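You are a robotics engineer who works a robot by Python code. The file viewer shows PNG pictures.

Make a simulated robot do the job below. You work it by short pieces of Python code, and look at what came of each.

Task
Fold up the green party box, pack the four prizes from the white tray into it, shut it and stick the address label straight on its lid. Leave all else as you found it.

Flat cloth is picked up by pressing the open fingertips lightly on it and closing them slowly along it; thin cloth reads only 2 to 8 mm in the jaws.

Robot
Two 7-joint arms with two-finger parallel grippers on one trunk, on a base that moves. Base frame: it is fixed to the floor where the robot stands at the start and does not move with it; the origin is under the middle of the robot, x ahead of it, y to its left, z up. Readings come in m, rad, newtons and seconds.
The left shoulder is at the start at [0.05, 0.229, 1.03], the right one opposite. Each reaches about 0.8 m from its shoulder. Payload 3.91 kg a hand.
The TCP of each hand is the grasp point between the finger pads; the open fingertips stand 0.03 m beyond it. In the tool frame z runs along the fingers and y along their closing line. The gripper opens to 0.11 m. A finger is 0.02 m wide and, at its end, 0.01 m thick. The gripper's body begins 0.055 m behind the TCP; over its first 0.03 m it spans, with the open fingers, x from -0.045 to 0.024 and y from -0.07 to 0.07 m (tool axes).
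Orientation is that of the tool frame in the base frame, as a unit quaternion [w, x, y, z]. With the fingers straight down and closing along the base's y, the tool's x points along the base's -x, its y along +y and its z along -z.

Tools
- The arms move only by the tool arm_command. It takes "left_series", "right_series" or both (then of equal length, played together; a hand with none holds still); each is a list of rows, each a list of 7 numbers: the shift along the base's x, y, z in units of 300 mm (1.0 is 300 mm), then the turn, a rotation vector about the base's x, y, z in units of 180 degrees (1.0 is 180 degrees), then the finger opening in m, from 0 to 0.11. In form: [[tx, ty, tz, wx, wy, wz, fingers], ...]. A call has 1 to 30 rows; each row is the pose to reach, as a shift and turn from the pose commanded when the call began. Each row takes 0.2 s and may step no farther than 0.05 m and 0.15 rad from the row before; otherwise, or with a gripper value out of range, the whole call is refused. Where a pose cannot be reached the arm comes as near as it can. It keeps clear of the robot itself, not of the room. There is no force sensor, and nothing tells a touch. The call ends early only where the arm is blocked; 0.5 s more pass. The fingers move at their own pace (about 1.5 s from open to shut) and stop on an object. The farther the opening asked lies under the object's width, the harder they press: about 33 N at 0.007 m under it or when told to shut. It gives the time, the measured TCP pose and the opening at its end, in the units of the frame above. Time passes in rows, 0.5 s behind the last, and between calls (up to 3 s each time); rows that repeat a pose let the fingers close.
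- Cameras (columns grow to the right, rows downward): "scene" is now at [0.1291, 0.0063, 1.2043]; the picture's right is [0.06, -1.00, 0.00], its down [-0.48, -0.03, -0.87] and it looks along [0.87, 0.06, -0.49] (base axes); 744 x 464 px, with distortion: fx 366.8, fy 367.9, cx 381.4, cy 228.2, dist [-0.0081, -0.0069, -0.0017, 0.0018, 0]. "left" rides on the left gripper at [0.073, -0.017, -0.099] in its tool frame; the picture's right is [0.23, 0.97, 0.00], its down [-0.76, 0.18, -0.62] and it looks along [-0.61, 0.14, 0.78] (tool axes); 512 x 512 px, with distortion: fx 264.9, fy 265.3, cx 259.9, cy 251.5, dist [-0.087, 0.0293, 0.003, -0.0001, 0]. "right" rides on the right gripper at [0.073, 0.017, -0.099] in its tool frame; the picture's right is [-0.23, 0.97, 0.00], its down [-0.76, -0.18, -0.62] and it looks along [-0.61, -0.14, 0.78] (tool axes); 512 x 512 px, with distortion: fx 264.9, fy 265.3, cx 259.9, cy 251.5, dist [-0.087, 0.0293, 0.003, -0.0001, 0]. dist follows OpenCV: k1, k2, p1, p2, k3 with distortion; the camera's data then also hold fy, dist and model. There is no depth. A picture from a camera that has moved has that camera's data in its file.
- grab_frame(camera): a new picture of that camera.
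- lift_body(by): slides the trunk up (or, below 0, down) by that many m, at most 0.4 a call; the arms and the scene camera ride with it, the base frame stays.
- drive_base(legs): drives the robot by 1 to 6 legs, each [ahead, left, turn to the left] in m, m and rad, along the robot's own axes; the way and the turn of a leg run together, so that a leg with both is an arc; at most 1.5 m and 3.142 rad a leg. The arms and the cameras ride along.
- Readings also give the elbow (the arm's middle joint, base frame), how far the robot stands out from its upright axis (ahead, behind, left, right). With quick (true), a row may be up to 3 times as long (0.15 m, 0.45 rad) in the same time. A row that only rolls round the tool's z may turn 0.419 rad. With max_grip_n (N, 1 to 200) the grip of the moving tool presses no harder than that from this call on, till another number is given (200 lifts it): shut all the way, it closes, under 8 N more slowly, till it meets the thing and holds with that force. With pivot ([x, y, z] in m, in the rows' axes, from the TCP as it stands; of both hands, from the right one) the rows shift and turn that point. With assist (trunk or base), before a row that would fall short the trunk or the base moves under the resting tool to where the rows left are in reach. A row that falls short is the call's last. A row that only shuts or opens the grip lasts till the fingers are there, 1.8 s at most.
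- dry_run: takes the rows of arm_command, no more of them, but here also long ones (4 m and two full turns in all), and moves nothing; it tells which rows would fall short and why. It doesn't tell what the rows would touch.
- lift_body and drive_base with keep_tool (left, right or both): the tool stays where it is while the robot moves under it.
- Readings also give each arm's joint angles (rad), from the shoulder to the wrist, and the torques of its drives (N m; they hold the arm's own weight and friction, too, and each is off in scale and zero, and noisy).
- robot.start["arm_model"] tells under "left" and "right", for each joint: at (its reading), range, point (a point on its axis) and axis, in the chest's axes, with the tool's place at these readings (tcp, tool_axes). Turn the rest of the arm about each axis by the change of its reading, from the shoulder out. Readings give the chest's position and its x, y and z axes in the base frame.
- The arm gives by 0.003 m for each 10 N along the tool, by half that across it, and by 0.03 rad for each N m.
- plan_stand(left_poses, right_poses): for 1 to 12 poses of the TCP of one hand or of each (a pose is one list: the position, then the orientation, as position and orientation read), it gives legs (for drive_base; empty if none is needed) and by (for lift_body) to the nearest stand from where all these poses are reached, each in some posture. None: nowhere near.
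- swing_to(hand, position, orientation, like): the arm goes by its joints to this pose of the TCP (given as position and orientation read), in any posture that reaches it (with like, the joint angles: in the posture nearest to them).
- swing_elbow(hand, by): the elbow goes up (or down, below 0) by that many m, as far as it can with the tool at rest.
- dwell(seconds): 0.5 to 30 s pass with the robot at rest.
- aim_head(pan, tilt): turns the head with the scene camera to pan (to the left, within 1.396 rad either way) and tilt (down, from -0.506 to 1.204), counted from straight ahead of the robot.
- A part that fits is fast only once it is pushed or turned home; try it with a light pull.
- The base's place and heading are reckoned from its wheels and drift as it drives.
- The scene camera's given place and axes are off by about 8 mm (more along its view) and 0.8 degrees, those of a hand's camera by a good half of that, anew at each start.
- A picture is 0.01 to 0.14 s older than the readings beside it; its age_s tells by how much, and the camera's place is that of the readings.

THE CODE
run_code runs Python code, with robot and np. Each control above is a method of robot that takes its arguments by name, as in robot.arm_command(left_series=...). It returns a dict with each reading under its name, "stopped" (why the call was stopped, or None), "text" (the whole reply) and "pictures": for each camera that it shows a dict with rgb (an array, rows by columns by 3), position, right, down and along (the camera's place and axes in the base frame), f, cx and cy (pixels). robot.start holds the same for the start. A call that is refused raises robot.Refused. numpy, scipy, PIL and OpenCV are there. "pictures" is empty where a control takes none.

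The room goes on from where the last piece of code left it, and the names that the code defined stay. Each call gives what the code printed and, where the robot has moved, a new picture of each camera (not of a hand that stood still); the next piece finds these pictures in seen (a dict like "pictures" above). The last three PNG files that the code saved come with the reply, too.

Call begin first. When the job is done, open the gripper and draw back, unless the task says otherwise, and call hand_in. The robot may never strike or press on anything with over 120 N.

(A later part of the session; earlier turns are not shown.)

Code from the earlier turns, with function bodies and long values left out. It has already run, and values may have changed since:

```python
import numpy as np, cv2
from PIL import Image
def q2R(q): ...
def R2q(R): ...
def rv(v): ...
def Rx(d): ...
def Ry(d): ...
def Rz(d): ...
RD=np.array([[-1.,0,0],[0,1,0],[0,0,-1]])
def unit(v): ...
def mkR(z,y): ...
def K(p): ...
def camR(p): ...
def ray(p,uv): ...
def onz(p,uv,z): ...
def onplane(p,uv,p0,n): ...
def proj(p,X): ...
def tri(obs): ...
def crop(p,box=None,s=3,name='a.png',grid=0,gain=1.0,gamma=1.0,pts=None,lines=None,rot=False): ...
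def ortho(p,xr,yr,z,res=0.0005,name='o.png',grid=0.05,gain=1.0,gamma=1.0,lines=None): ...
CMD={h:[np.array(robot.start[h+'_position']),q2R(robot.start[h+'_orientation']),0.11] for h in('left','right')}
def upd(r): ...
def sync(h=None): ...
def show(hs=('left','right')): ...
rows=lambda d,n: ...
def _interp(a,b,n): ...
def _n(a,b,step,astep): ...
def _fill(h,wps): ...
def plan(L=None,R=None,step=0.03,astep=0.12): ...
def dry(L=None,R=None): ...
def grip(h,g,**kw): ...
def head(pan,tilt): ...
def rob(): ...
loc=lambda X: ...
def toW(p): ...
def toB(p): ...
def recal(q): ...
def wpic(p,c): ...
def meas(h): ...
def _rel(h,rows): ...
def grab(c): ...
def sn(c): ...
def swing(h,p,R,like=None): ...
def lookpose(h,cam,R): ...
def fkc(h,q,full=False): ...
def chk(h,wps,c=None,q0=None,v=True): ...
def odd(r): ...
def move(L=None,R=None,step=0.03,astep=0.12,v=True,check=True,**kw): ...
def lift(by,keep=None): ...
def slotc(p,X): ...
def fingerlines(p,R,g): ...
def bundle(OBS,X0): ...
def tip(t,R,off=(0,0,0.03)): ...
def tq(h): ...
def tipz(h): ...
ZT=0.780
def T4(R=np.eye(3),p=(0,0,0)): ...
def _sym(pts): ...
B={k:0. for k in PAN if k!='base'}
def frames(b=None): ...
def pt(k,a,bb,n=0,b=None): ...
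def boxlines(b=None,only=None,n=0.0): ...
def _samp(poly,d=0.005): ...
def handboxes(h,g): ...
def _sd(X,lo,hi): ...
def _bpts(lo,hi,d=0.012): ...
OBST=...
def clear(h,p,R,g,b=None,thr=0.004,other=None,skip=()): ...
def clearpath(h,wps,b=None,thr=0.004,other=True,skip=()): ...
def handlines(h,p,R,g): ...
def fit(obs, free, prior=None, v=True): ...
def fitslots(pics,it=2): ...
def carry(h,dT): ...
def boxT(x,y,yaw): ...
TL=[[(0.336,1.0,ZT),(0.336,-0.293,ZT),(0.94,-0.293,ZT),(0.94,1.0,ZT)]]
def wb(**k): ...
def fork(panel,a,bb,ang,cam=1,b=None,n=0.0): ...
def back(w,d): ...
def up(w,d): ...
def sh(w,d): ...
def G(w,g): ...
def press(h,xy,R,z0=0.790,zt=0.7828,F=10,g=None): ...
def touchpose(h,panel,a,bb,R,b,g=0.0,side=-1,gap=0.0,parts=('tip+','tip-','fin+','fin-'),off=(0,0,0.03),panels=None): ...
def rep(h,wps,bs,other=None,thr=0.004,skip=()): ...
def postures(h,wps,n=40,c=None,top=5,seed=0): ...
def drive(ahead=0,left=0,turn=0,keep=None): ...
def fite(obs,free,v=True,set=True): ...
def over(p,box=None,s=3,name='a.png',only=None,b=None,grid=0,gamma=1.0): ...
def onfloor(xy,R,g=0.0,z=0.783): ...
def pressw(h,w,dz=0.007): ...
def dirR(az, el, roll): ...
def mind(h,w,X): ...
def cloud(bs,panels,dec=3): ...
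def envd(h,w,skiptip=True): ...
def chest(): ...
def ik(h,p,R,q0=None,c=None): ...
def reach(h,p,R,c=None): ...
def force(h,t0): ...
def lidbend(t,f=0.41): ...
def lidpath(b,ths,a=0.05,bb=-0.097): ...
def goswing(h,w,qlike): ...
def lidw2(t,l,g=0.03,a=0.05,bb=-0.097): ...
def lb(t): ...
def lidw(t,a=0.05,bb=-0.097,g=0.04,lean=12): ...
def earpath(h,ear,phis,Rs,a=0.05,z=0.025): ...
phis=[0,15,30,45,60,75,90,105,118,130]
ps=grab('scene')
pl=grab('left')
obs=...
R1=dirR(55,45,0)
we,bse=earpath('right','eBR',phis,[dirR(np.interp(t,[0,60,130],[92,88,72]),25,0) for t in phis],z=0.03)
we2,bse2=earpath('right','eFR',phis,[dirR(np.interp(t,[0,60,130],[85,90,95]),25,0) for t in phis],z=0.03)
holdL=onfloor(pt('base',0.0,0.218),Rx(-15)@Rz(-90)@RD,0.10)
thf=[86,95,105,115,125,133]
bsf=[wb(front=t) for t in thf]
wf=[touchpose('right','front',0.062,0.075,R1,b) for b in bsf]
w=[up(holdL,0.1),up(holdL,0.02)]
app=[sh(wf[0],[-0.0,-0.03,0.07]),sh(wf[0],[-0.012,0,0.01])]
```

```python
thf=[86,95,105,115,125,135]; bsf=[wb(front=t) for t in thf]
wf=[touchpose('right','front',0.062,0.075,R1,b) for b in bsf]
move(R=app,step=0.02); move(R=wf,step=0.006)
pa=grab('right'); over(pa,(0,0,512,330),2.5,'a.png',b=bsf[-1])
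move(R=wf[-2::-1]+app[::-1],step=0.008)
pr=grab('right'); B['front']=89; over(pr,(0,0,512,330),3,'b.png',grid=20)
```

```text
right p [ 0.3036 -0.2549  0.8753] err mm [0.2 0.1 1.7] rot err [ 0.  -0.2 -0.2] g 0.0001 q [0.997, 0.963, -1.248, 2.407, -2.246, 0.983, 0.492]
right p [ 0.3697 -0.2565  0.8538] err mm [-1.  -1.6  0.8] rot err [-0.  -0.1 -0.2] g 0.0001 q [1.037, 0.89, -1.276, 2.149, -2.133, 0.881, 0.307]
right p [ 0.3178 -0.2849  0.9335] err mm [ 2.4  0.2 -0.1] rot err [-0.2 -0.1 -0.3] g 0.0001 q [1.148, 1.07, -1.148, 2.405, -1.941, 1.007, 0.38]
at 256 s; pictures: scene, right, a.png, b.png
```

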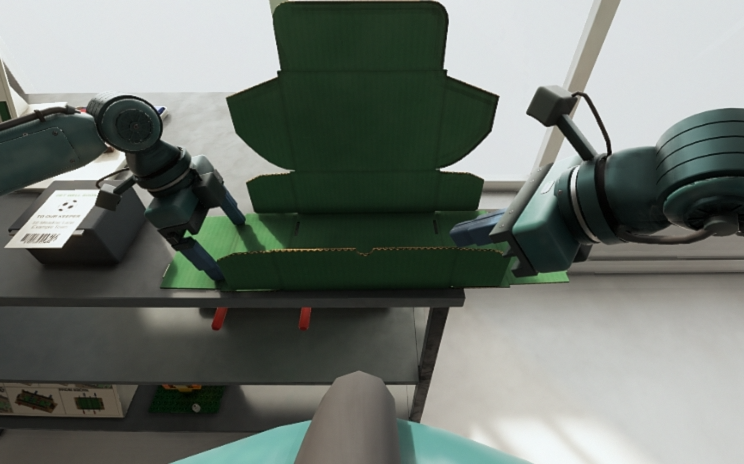

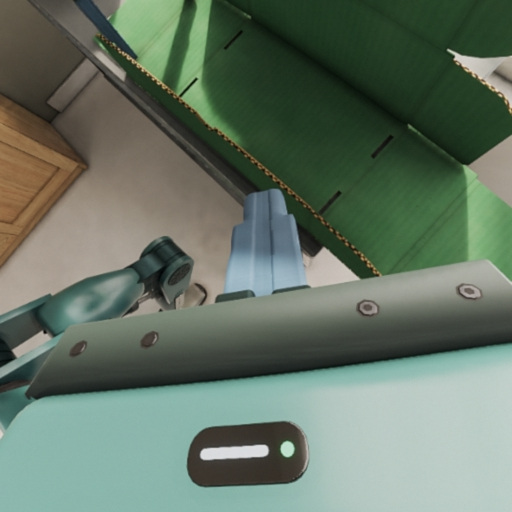

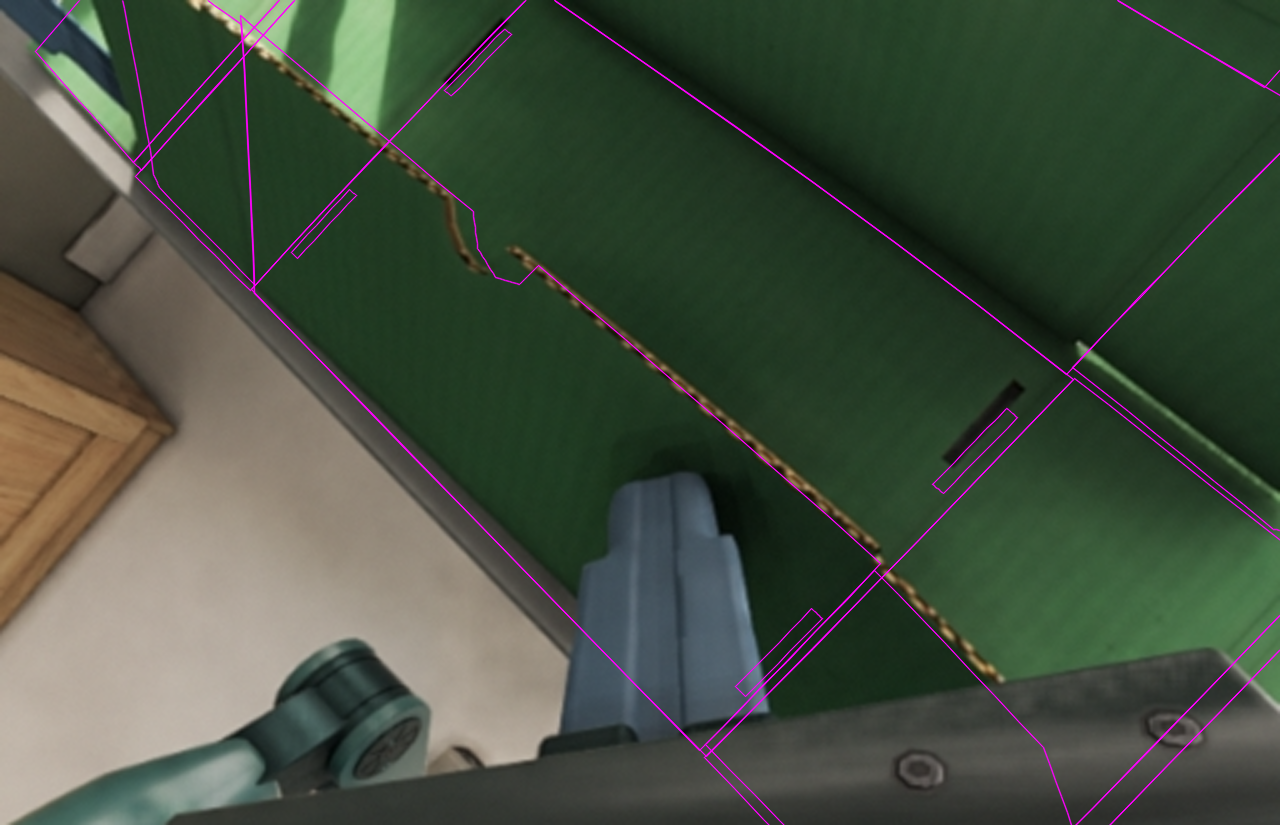

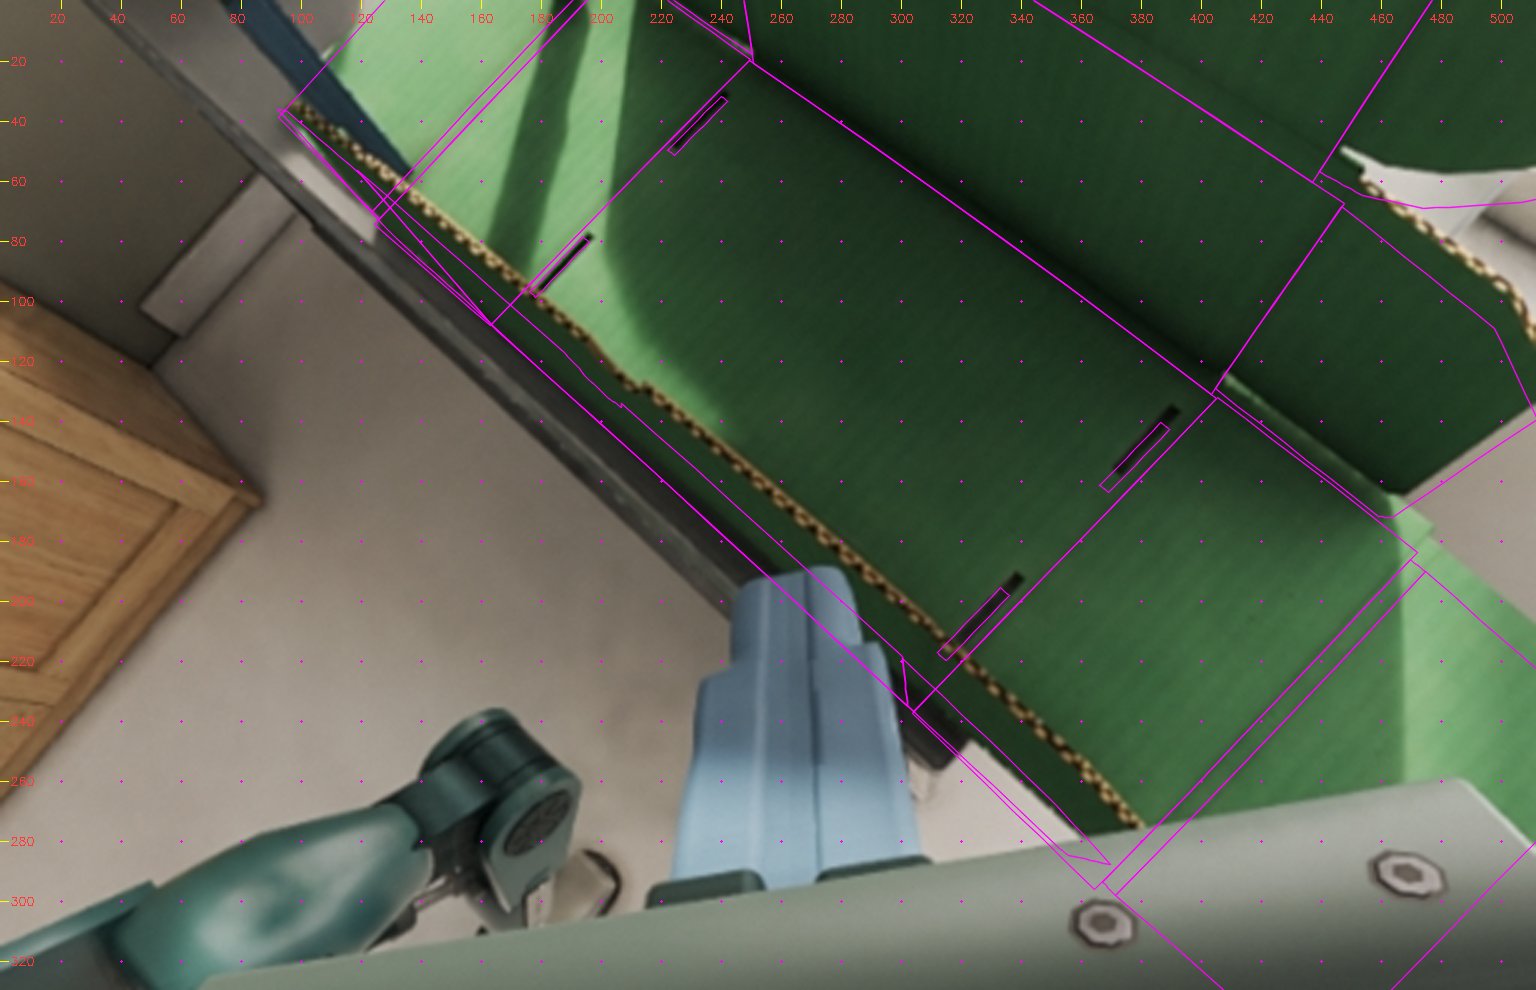

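```python
TOPF=('front',(0.083,-0.1),(0.083,0.1))
fite([(pr,('base',0.0403,-0.111,0.0015),(381,147.5)),(pr,('base',0.0403,0.111,0.0015),(232,40.5)),(pr,('base',-0.0403,0.111,0.0015),(187.5,88)),(pr,('base',-0.0248,-0.111,0.0015),(339,192)),
(pr,TOPF,(260,164)),(pr,TOPF,(300,199)),(pr,TOPF,(180,99)),(pr,('eBR',0.047,0.0775),(504,97.5)),(pr,('eBR',0.0,0.081),(454,58))],['x','y','yaw','front','back'])
phis=[0,15,30,45,60,75,90,105,118,130]
we,bse=earpath('right','eBR',phis,[dirR(np.interp(t,[0,60,130],[92,88,72]),25,0) for t in phis],z=0.03)
app=[(np.array([0.40,-0.40,0.90]),dirR(80,30,0)),sh(back(we[0],0.05),[-0.03,0,0.0]),sh(back(we[0],0.05),[0.008,0,0]),sh(we[0],[0.008,0,0])]
clearpath('right',app); dry(R=app+we); print([round(reach('right',*w[:2]),3) for w in app])
```

```text
{'x': 0.425, 'y': -0.1621, 'yaw': 1.4684, 'front': 92.0128, 'back': 84.4682} res [ 0.  -0.4  0.3 -0.3 -0.5 -0.  -0.1  0.6 -0.5  0.2  0.3  1.1 -0.2 -1.   0.2]
right clear: {}
every row is in reach
[np.float64(0.426), np.float64(0.568), np.float64(0.603), np.float64(0.597)]
at 256 s; pictures: scene
```

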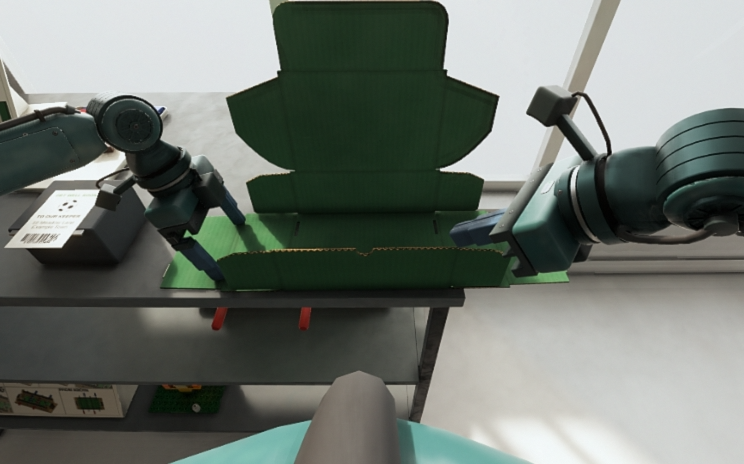

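```python
move(R=app,step=0.02); move(R=we[:7],step=0.007)
pa=grab('scene'); a=over(pa,(330,120,590,320),3,None,b=bse[6])
move(R=we[7:],step=0.006)
pa=grab('scene'); b=over(pa,(330,120,590,320),3,None,b=bse[-1]); pb=grab('right'); over(pb,(0,0,512,330),2.5,'b.png',b=bse[-1])
Image.fromarray(np.hstack([a,b])).save('a.png')
move(R=we[-2:4:-1]+[sh(back(we[5],0.03),[-0.02,0,0.03])],step=0.008)
pr=grab('right'); B['eBR']=88; over(pr,(0,0,512,330),3,'c.png',grid=20,gamma=0.7)
```

```text
right p [ 0.5371 -0.3489  0.825 ] err mm [0.8 2.3 2.8] rot err [-0.1  0.1 -0.1] g 0.0001 q [1.126, 0.431, -1.031, 0.569, -0.929, 1.477, -1.703]
right p [ 0.4531 -0.3106  0.8302] err mm [-0.  -0.4  1.3] rot err [-0.1 -0.3  0.1] g 0.0001 q [0.876, 0.806, -1.058, 1.466, -0.962, 0.908, -1.306]
right p [ 0.456  -0.2766  0.8295] err mm [ 1.  -1.7  1.3] rot err [-0.  -0.3 -0.2] g 0.0001 q [0.885, 0.808, -1.138, 1.604, -1.117, 0.634, -1.061]
right p [ 0.4361 -0.351   0.8705] err mm [-0.2 -0.2 -0.7] rot err [ 0.2 -0.  -0.1] g 0.0001 q [0.89, 0.922, -0.988, 1.524, -0.89, 1.047, -1.312]
at 270 s; pictures: scene, right, b.png, a.png, c.png
```

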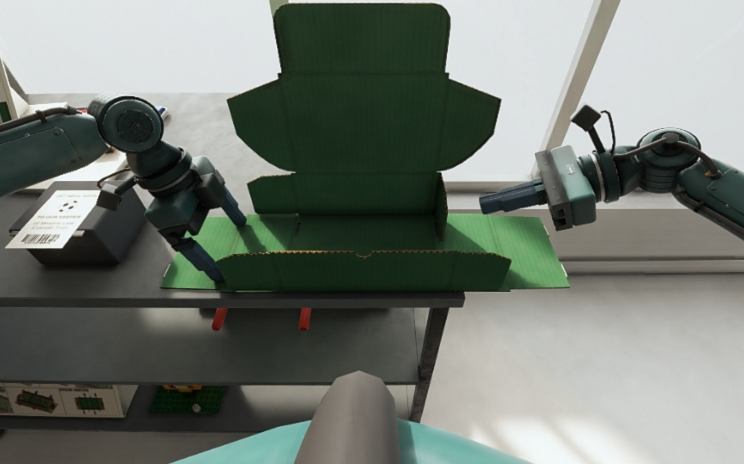

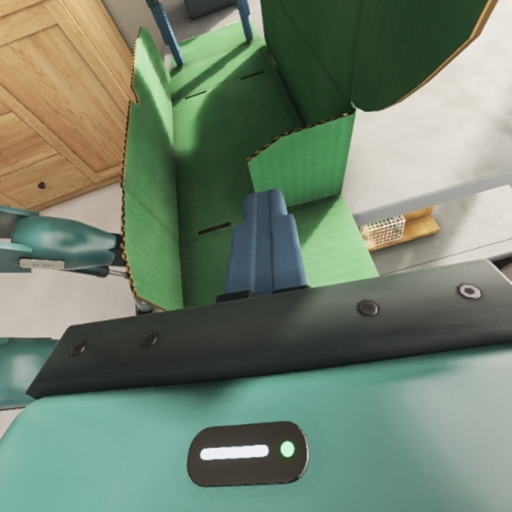

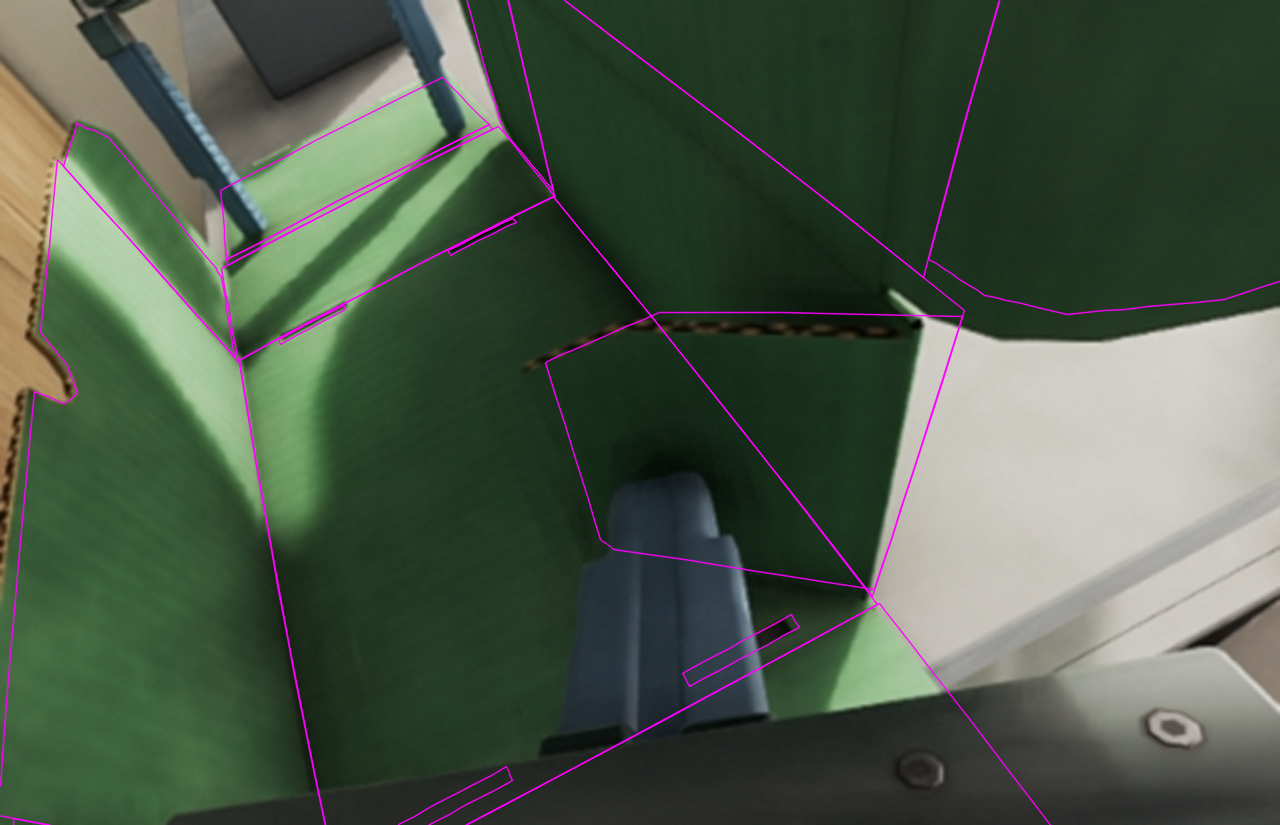

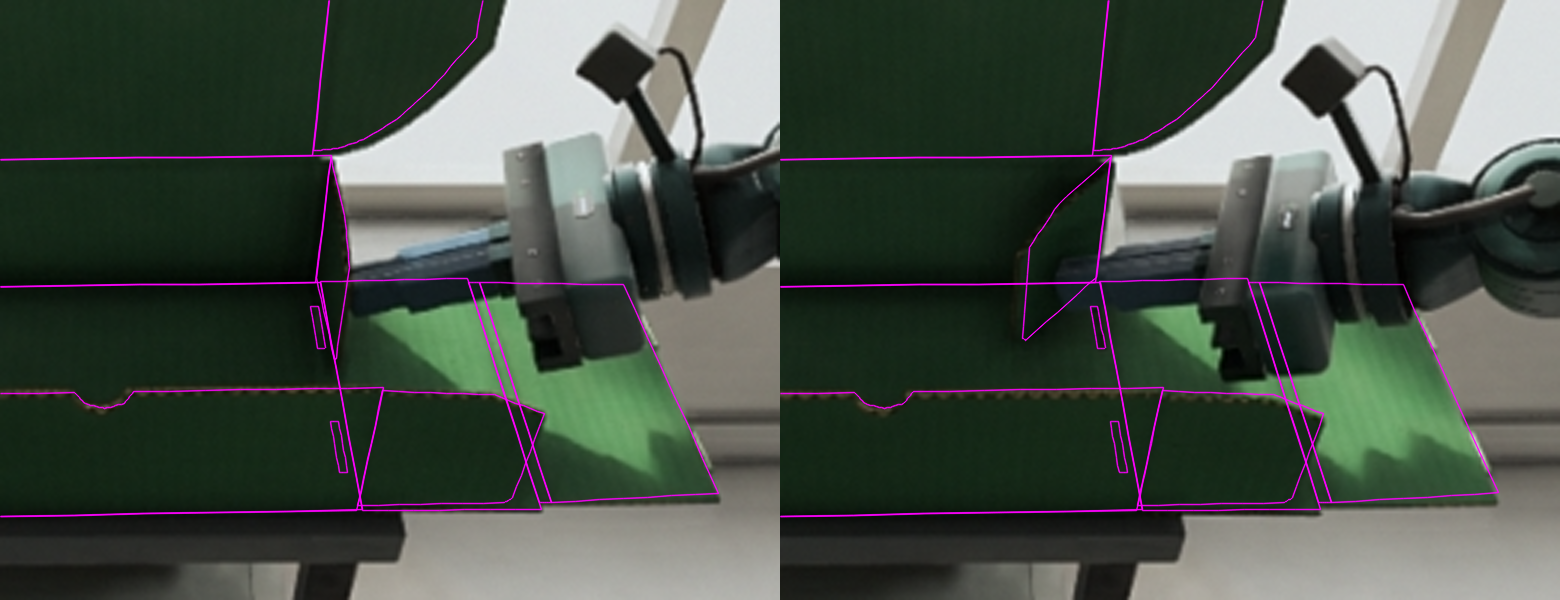

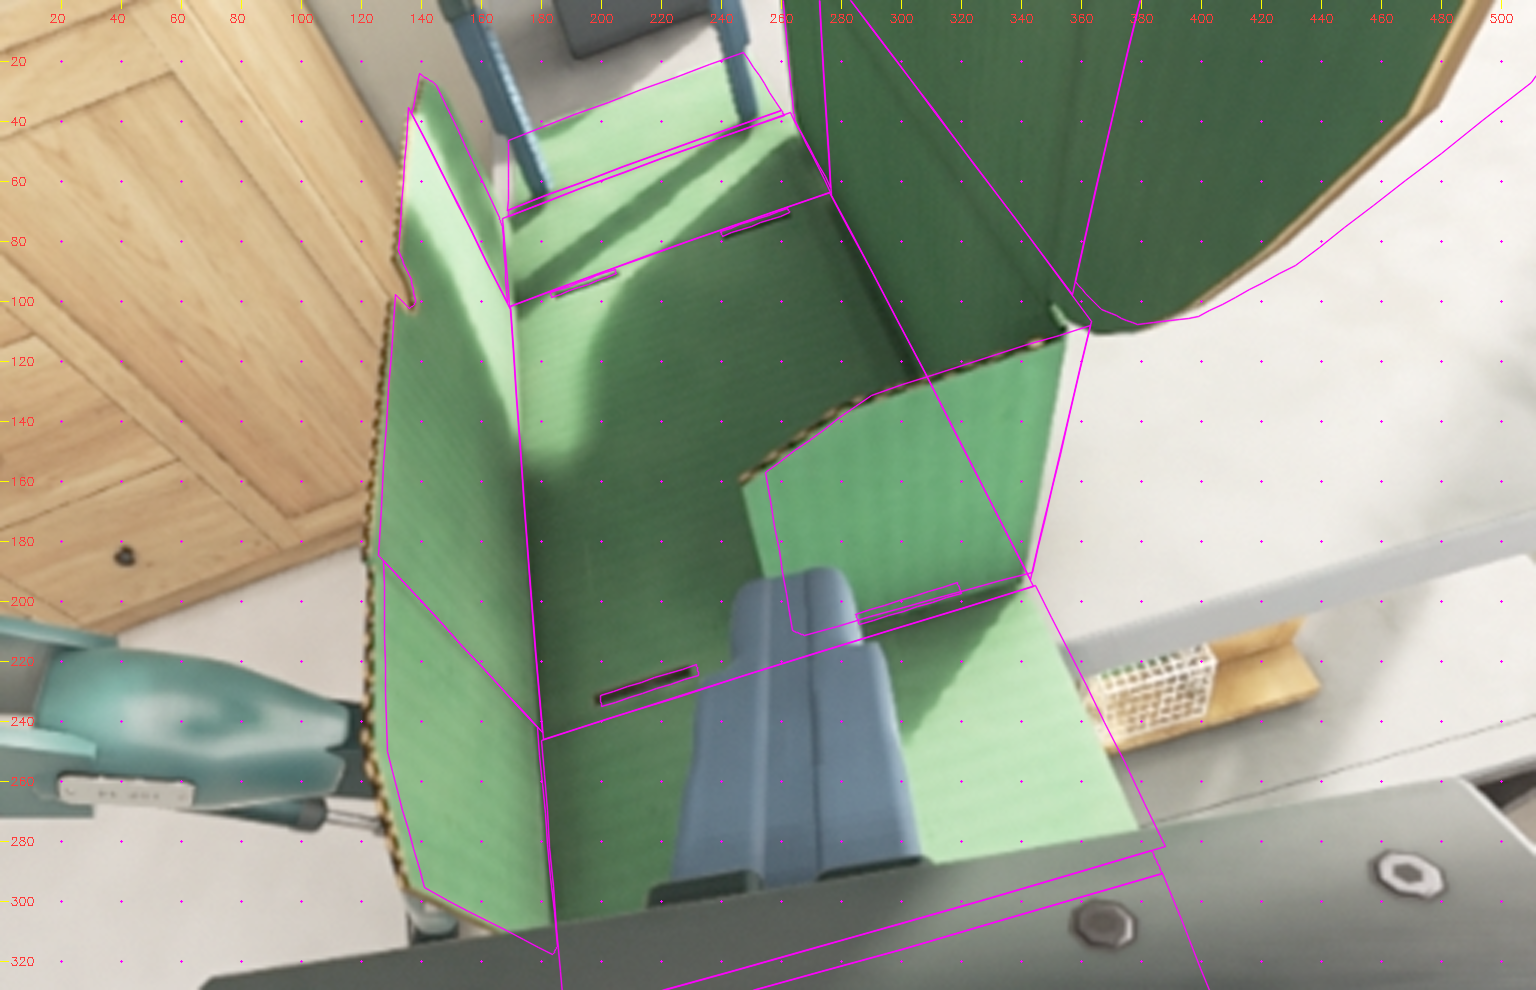

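```python
ps=sn('scene')
fite([(pr,('base',-0.0403,-0.111,0.0015),(215,228)),(pr,('base',0.0403,0.111,0.0015),(251,74.5)),(pr,('base',-0.0403,0.111,0.0015),(194.5,95)),
(pr,TOPF,(124,150)),(pr,('eFR',0.047,-0.0775),(123,254)),(pr,('eBR',0.071,0.065),(246.5,159.5)),(pr,('eBR',0.047,0.0775),(282,135)),(pr,('eBR',0.0,0.081),(354.5,110)),(pr,('wR',0.072,0.063),(474,36)),(ps,('eBR',0.071,0.065),(447,208))],['x','y','yaw','front','back','eBR','lid'])
we2,bse2=earpath('right','eFR',phis,[dirR(np.interp(t,[0,60,130],[85,90,100]),25,0) for t in phis],z=0.03); rep('right',we2,bse2,tuple(CMD['left']),thr=0.008)
app=[sh(back(we2[0],0.06),[0.03,0,0.0]),sh(back(we2[0],0.06),[-0.01,0,0]),sh(we2[0],[-0.008,0,0])]
clearpath('right',app); dry(R=app+we2)
```

```text
{'x': 0.4236, 'y': -0.1622, 'yaw': 1.5633, 'front': 90.1822, 'back': 87.0026, 'eBR': 89.9042, 'lid': 0.7509} res [-0.5  0.5 -1.  -0.5 -1.7 -0.6 -0.9 -0.  -1.8  2.1  0.3 -0.  -0.6  0.8 -0.2  0.4  1.3 -0.7  4.2]
[ 0.337 -0.329  0.812] r0.40  {'tip+:eFR': 3.7, 'fin+:eFR': 0.0}
[ 0.354 -0.33   0.811] r0.42  {'tip+:eFR': 0.1, 'fin+:eFR': 0.9}
[ 0.368 -0.327  0.811] r0.43  {'tip+:eFR': 0.0, 'fin+:eFR': 4.3, 'tip-:eFR': 7.0}
[ 0.38  -0.321  0.811] r0.44  {'tip+:eFR': 0.1, 'tip-:eFR': 6.3}
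[ 0.391 -0.309  0.811] r0.46  {'tip+:eFR': 0.0, 'tip-:eFR': 3.5}
[ 0.398 -0.297  0.811] r0.47  {'tip+:eFR': 0.1, 'tip-:eFR': 1.9}
[ 0.401 -0.282  0.811] r0.47  {'tip+:eFR': 0.0, 'tip-:eFR': 0.4}
[ 0.4   -0.27   0.811] r0.48  {'tip+:eFR': 1.3, 'tip-:eFR': 0.0}
[ 0.398 -0.26   0.811] r0.48  {'tip+:eFR': 2.2, 'tip-:eFR': 0.0}
[ 0.394 -0.252  0.811] r0.48  {'tip+:eFR': 4.1, 'tip-:eFR': 0.0}
q [ 0.87  0.74 -1.07  1.47 -0.95  1.16 -1.43]
right clear: {}
every row is in reach
at 270 s; pictures: scene
```

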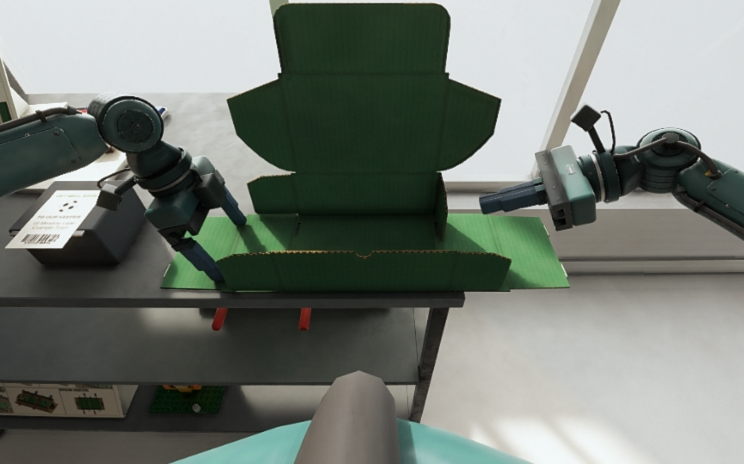

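```python
phis=[0,15,30,45,60,75,90,105,118,132]
we2,bse2=earpath('right','eFR',phis,[dirR(np.interp(t,[0,60,130],[85,90,100]),25,0) for t in phis],z=0.03)
move(R=app,step=0.02); move(R=we2,step=0.007)
pb=grab('right'); over(pb,(0,0,512,330),2.5,'b.png',b=bse2[-1],gamma=0.7)
move(R=we2[-2:4:-1]+[sh(back(we2[5],0.03),[0.0,0,0.03])],step=0.008)
B['eFR']=89
lookR=(np.array([0.41,-0.30,0.93]),dirR(90,50,0)); print(clear('right',*lookR,0.0,thr=0.02)); move(R=[G(lookR,0.06)])
pr=grab('right'); over(pr,(0,0,512,330),3,'c.png',grid=20,gamma=0.7)
```

```text
right p [ 0.3263 -0.3561  0.8232] err mm [-0.2  0.1 -1. ] rot err [-0.3  0.  -0. ] g 0.0001 q [0.623, 1.183, -1.004, 1.892, -0.82, 0.822, -1.443]
right p [ 0.3979 -0.2783  0.8258] err mm [ 0.2 -0.9  1.8] rot err [-0.  -0.2  0.2] g 0.0001 q [0.897, 0.752, -1.101, 1.478, -0.923, 1.136, -1.44]
right p [ 0.3979 -0.3507  0.8673] err mm [-2.1  0.4  0.6] rot err [-0.1 -0.3  0.3] g 0.0001 q [0.873, 0.963, -1.004, 1.587, -0.848, 1.131, -1.388]
{}
right p [ 0.4099 -0.3018  0.9295] err mm [-0.1 -1.8 -0.5] rot err [-0.1  0.  -0.1] g 0.0604 q [1.276, 0.834, -1.178, 1.717, -1.265, 1.253, -0.777]
at 283 s; pictures: scene, right, b.png, c.png
```

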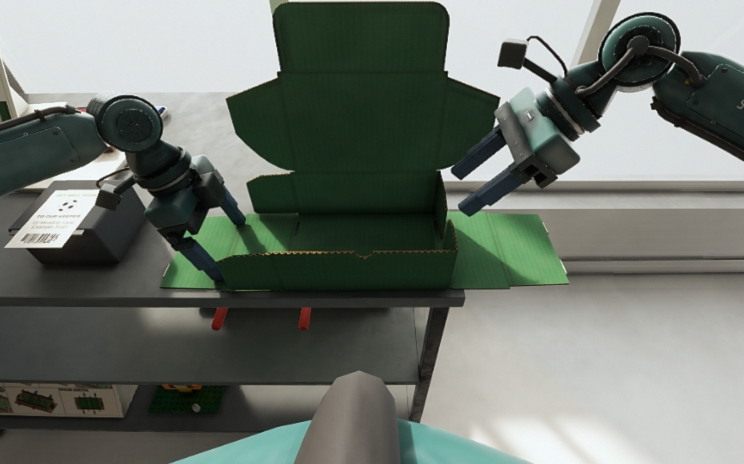

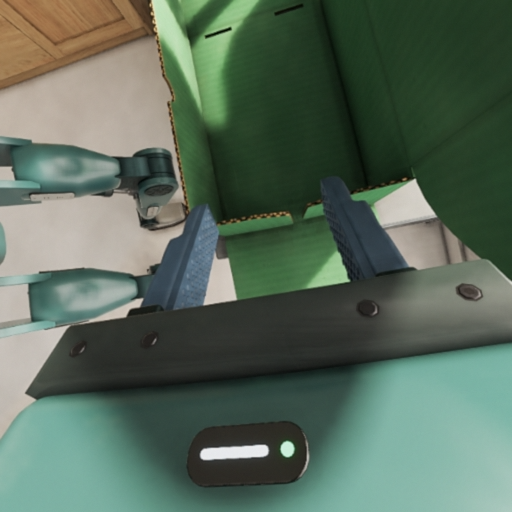

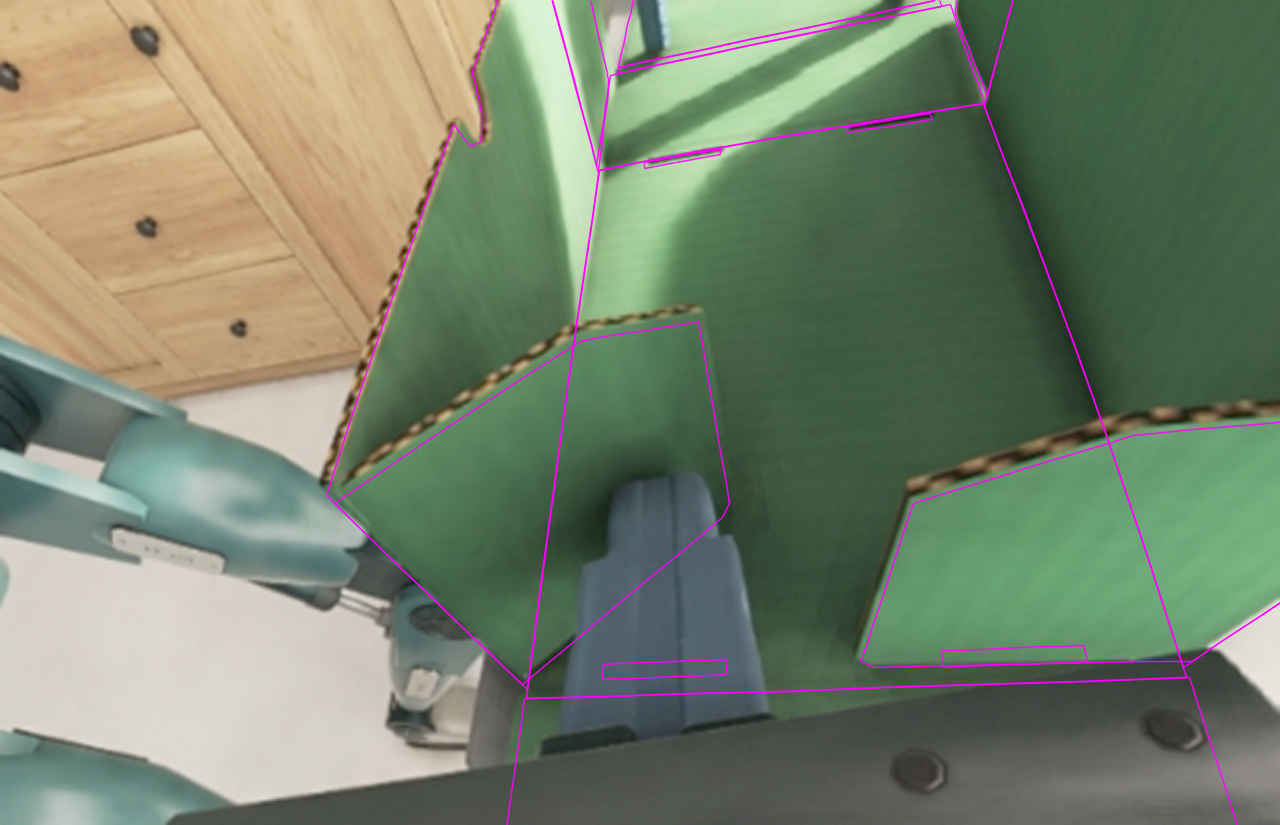

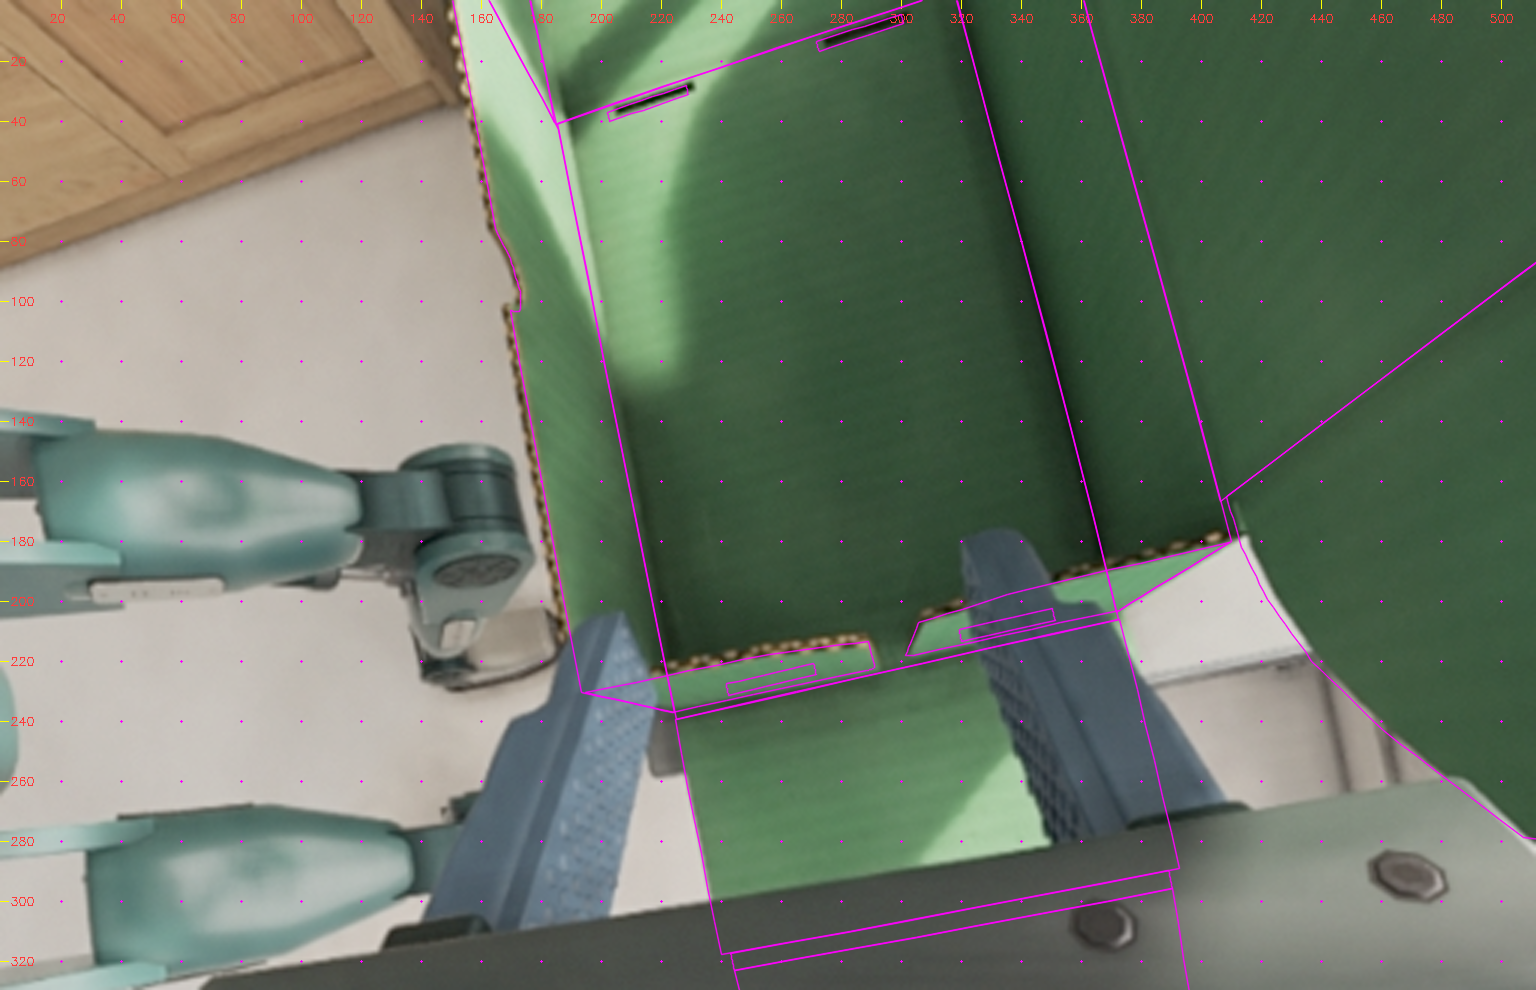

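```python
B['z']=0.7825
fite([(pr,('base',0.0403,0.111,0.0005),(289,9.5)),(pr,('base',-0.0403,0.111,0.0005),(218,33)),(pr,TOPF,(177,150)),(pr,('front',0.083,0.012),(168.5,102)),(pr,('eFR',0.071,-0.065),(289,212)),(pr,('eBR',0.071,0.065),(305.5,205)),(pr,('eBR',0.0,0.081),(410,177.5))],['x','y','yaw','front','back','eBR','eFR'])
def wallpinch(v,side,depth=0.04,g=0.03,b=None,tilt=0):
    F=frames(b)['front']; z=-F[:3,0]; x=side*frames(b)['base'][:3,1]; R=np.column_stack([x,np.cross(z,x),z]); R=rv(F[:3,2]*np.radians(tilt))@R
    return (tip((F@np.array([0.083-depth,-v,0,1]))[:3],R),R,g)
hp=wallpinch(-0.05,1); w=[sh(CMD['right'],[-0.04,0,0.02]),up(hp,0.07),hp]
clearpath('right',w); move(R=w,step=0.02); grip('right',0.0,max_grip_n=40)
move(L=[up(CMD['left'],0.03),G(sh(CMD['left'],[0,0.03,0.14]),0.1)])
pl=grab('left'); ps=grab('scene')
def boxl(lo,hi):
    c=[[np.array([x,y,z]) for x,y in((lo[0],lo[1]),(hi[0],lo[1]),(hi[0],hi[1]),(lo[0],hi[1]),(lo[0],lo[1]))] for z in(lo[2],hi[2])]
    return c+[[c[0][i],c[1][i]] for i in range(4)]
crop(ps,(0,60,372,320),4,'a.png',lines=boxl(*OBST['printer'])+boxl(*OBST['label'])+boxl(*OBST['tray'])+boxlines(),grid=20,gamma=0.7)
```

```text
{'x': 0.4269, 'y': -0.1612, 'yaw': 1.7461, 'front': 87.4245, 'back': 89.5317, 'eBR': 90.6988, 'eFR': 88.4993} res [-0.4 -0.7 -0.2 -0.4  0.1 -0.3  0.   0.3 -0.1  0.6 -0.1 -0.3  0.9]
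right clear: {}
right p [ 0.347  -0.2136  0.8548] err mm [-2.2 -0.  -0.6] rot err [ 0.   0.1 -0.2] g 0.0303 q [1.491, 0.389, -1.576, 1.817, -1.696, 1.546, -0.171]
right p [ 0.3479 -0.2135  0.8559] err mm [-1.3  0.1  0.5] rot err [ 0.2 -0.1 -0.2] g 0.0026 q [1.491, 0.387, -1.574, 1.819, -1.693, 1.546, -0.169]
left p [0.4206 0.0821 0.9426] err mm [ 0.2 -1.7  2.5] rot err [ 0.   0.1 -0.2] g 0.1001 q [1.489, 0.974, -1.3, 1.641, 1.742, -1.614, -0.887]
at 289 s; pictures: scene, right, left, a.png
```

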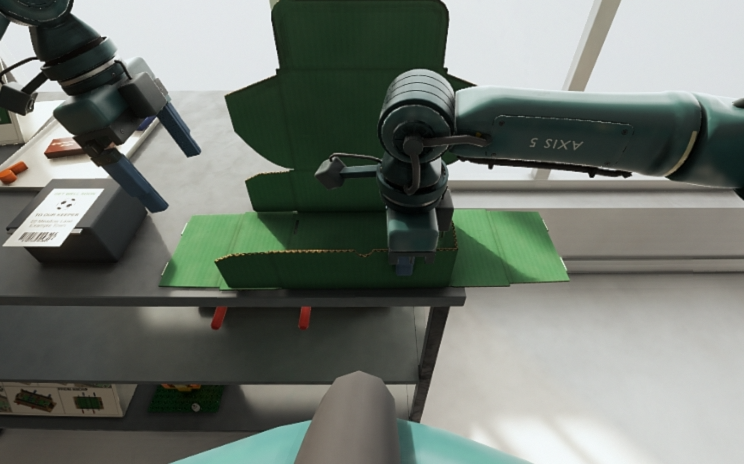

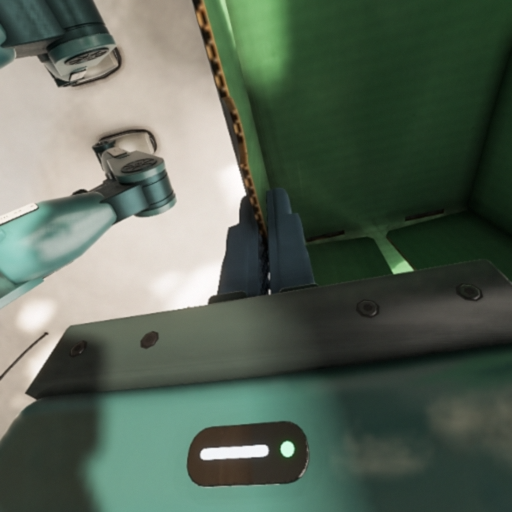

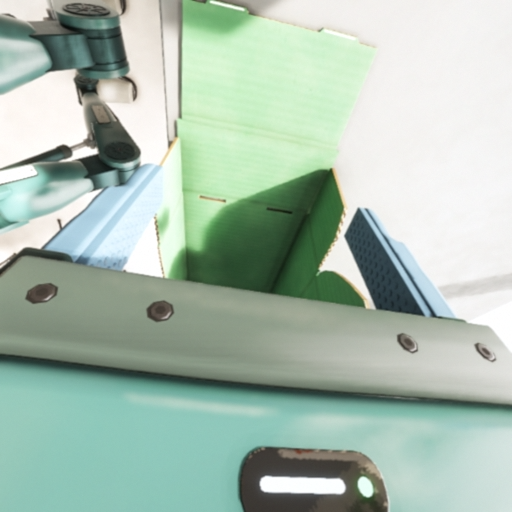

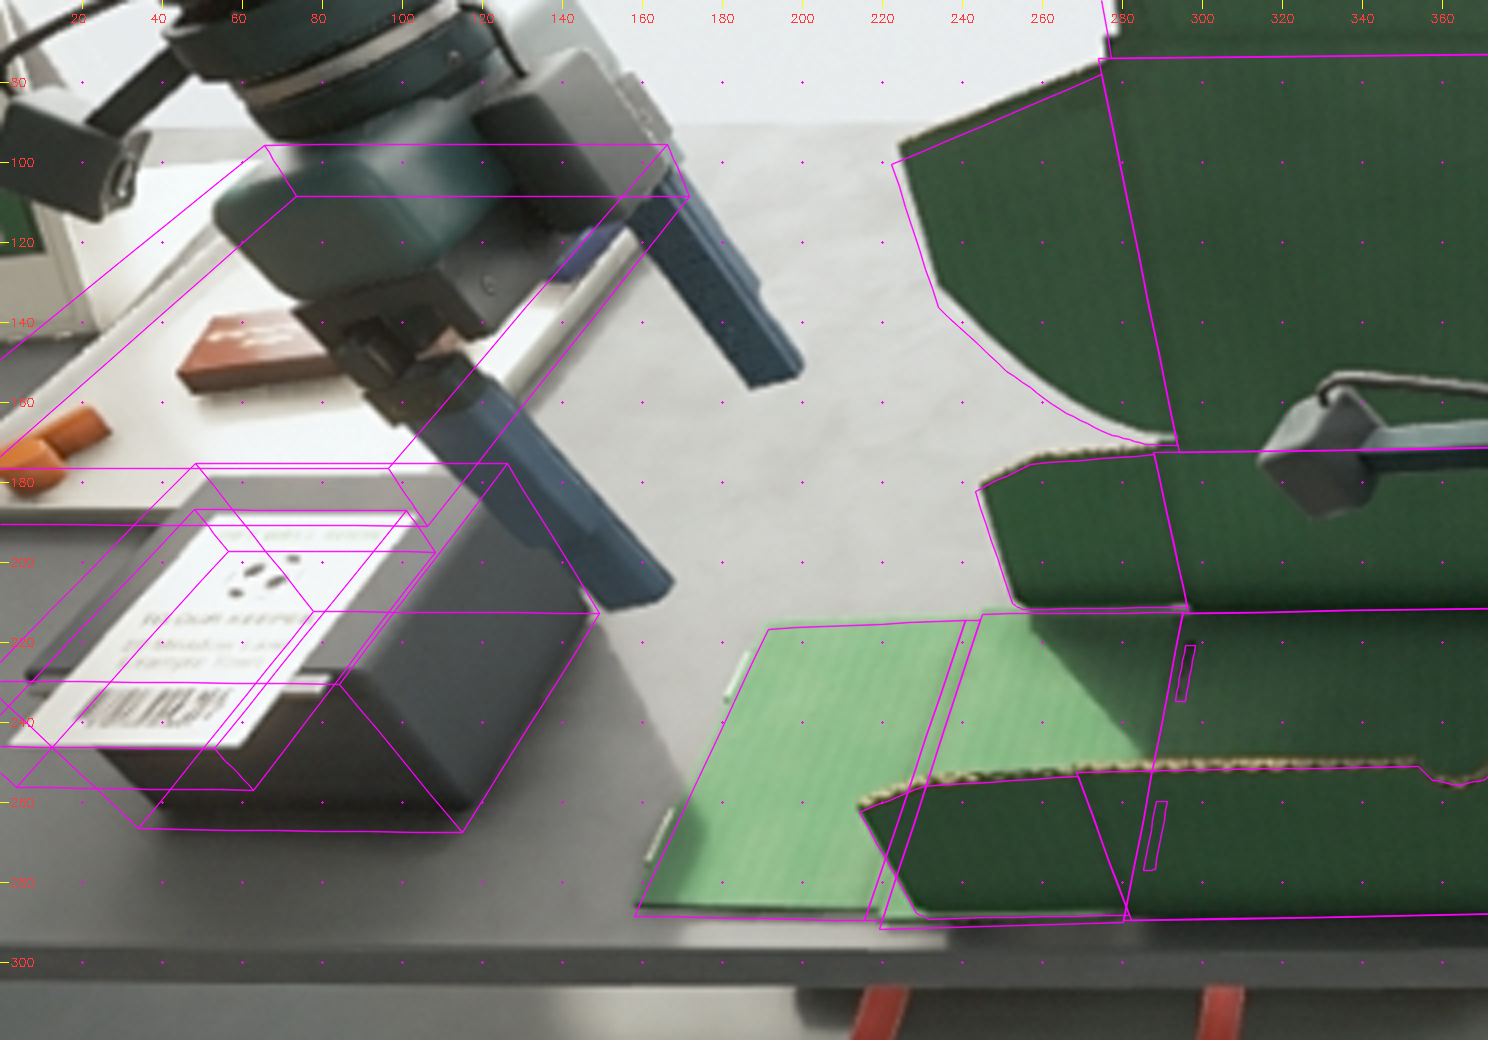

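```python
fite([(pl,('base',-0.0403,0.111,0.0005),(212,198.5)),(pl,('base',0.0403,0.111,0.0005),(279,210)),(pl,('iL',0.08,-0.0705,0.0005),(376,46)),(pl,('eBL',0.071,-0.065),(345.5,205)),
(ps,('iL',0.08,0.0705),(158.5,285.5)),(ps,('lid',0.148,0.105),(275.5,68.5)),(ps,('eBL',0.071,-0.065),(244.5,180.5)),(ps,('eFL',0.071,0.065),(214,260.5)),(ps,('iR',0.08,-0.0705),(569,281.5))],['x','y','yaw','front','back','lid'])
over(pl,(0,0,512,330),3,'a.png',grid=20)
phis=[0,15,30,45,60,75,90,105,118,131]
we,bse=earpath('left','eBL',phis,[dirR(-np.interp(t,[0,60,130],[90,85,70]),33,0)@Rz(np.interp(t,[0,30,60],[0,0,0])) for t in phis],z=0.028); rep('left',we,bse,tuple(CMD['right']),thr=0.012,skip=('eBL',))
phis2=phis[:-1]+[133]
we2,bse2=earpath('left','eFL',phis2,[dirR(-np.interp(t,[0,60,130],[85,88,95]),33,0) for t in phis2],z=0.028); rep('left',we2,bse2,tuple(CMD['right']),thr=0.012,skip=('eFL',))
res=postures('left',[up(back(we[0],0.05),0.1)]+we+[up(back(we2[0],0.05),0.05)]+we2,40,top=6); show(['left'])
```

```text
{'x': 0.4262, 'y': -0.1583, 'yaw': 1.7525, 'front': 91.4275, 'back': 86.2896, 'lid': -2.2143} res [-0.4  0.2  0.2  0.3  0.9  2.   0.   4.1 -2.6  3.5 -0.8 -0.5 -2.6  0.7 -1.2 -0.5 -1.2 -0.9]
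[0.518 0.009 0.809] r0.57  {}
[0.5   0.011 0.81 ] r0.55  {}
[0.486 0.008 0.811] r0.53  {}
[0.472 0.001 0.812] r0.51  {}
[ 0.462 -0.008  0.813] r0.50  {}
[ 0.454 -0.021  0.813] r0.48  {}
[ 0.45  -0.035  0.814] r0.46  {}
[ 0.451 -0.049  0.814] r0.45  {'body:eFL': 10.9}
[ 0.453 -0.059  0.814] r0.44  {'body:eFL': 7.0}
[ 0.458 -0.069  0.813] r0.44  {'body:eFL': 5.4}
q [ 1.86  0.76 -2.47  1.69  0.37  0.38 -2.04]
[0.33  0.003 0.811] r0.38  {}
[0.347 0.005 0.81 ] r0.40  {}
[0.362 0.003 0.81 ] r0.42  {}
[ 0.374 -0.002  0.81 ] r0.43  {}
[ 0.385 -0.012  0.81 ] r0.44  {}
[ 0.393 -0.025  0.809] r0.44  {}
[ 0.397 -0.039  0.809] r0.45  {}
[ 0.398 -0.051  0.809] r0.45  {}
[ 0.396 -0.061  0.809] r0.45  {}
[ 0.392 -0.071  0.809] r0.45  {}
q [ 1.75  0.81 -2.32  1.62 -0.11  0.76 -1.89]
margin 0.57 [ 1.59  0.8  -1.69  0.93 -0.5   1.42 -1.56] -> [ 1.44  0.92 -1.85  1.62 -0.55  0.84 -1.58] elbow [0.22 0.26 1.08] 1.02
margin 0.57 [ 1.63  0.79 -1.77  0.93 -0.44  1.41 -1.58] -> [ 1.5   0.91 -1.93  1.62 -0.48  0.82 -1.62] elbow [0.22 0.26 1.08] 1.02
margin 0.55 [ 1.5   0.8  -1.49  0.93 -0.64  1.46 -1.5 ] -> [ 1.28  0.94 -1.63  1.62 -0.71  0.9  -1.47] elbow [0.22 0.26 1.06] 1.00
margin 0.55 [ 1.49  0.8  -1.47  0.93 -0.65  1.46 -1.5 ] -> [ 1.27  0.94 -1.61  1.62 -0.72  0.9  -1.47] elbow [0.22 0.26 1.06] 1.00
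margin 0.52 [ 1.44  0.79 -1.35  0.93 -0.73  1.49 -1.47] -> [ 1.17  0.94 -1.48  1.62 -0.81  0.94 -1.41] elbow [0.22 0.26 1.05] 0.99
margin 0.52 [ 1.43  0.79 -1.34  0.93 -0.74  1.49 -1.46] -> [ 1.16  0.94 -1.47  1.62 -0.81  0.95 -1.41] elbow [0.22 0.26 1.05] 0.99
left p [0.4206 0.0821 0.9426] err mm [ 0.2 -1.7  2.5] rot err [ 0.   0.1 -0.2] g 0.1001 q [1.489, 0.974, -1.3, 1.641, 1.742, -1.614, -0.887]
at 289 s; pictures: a.png
```

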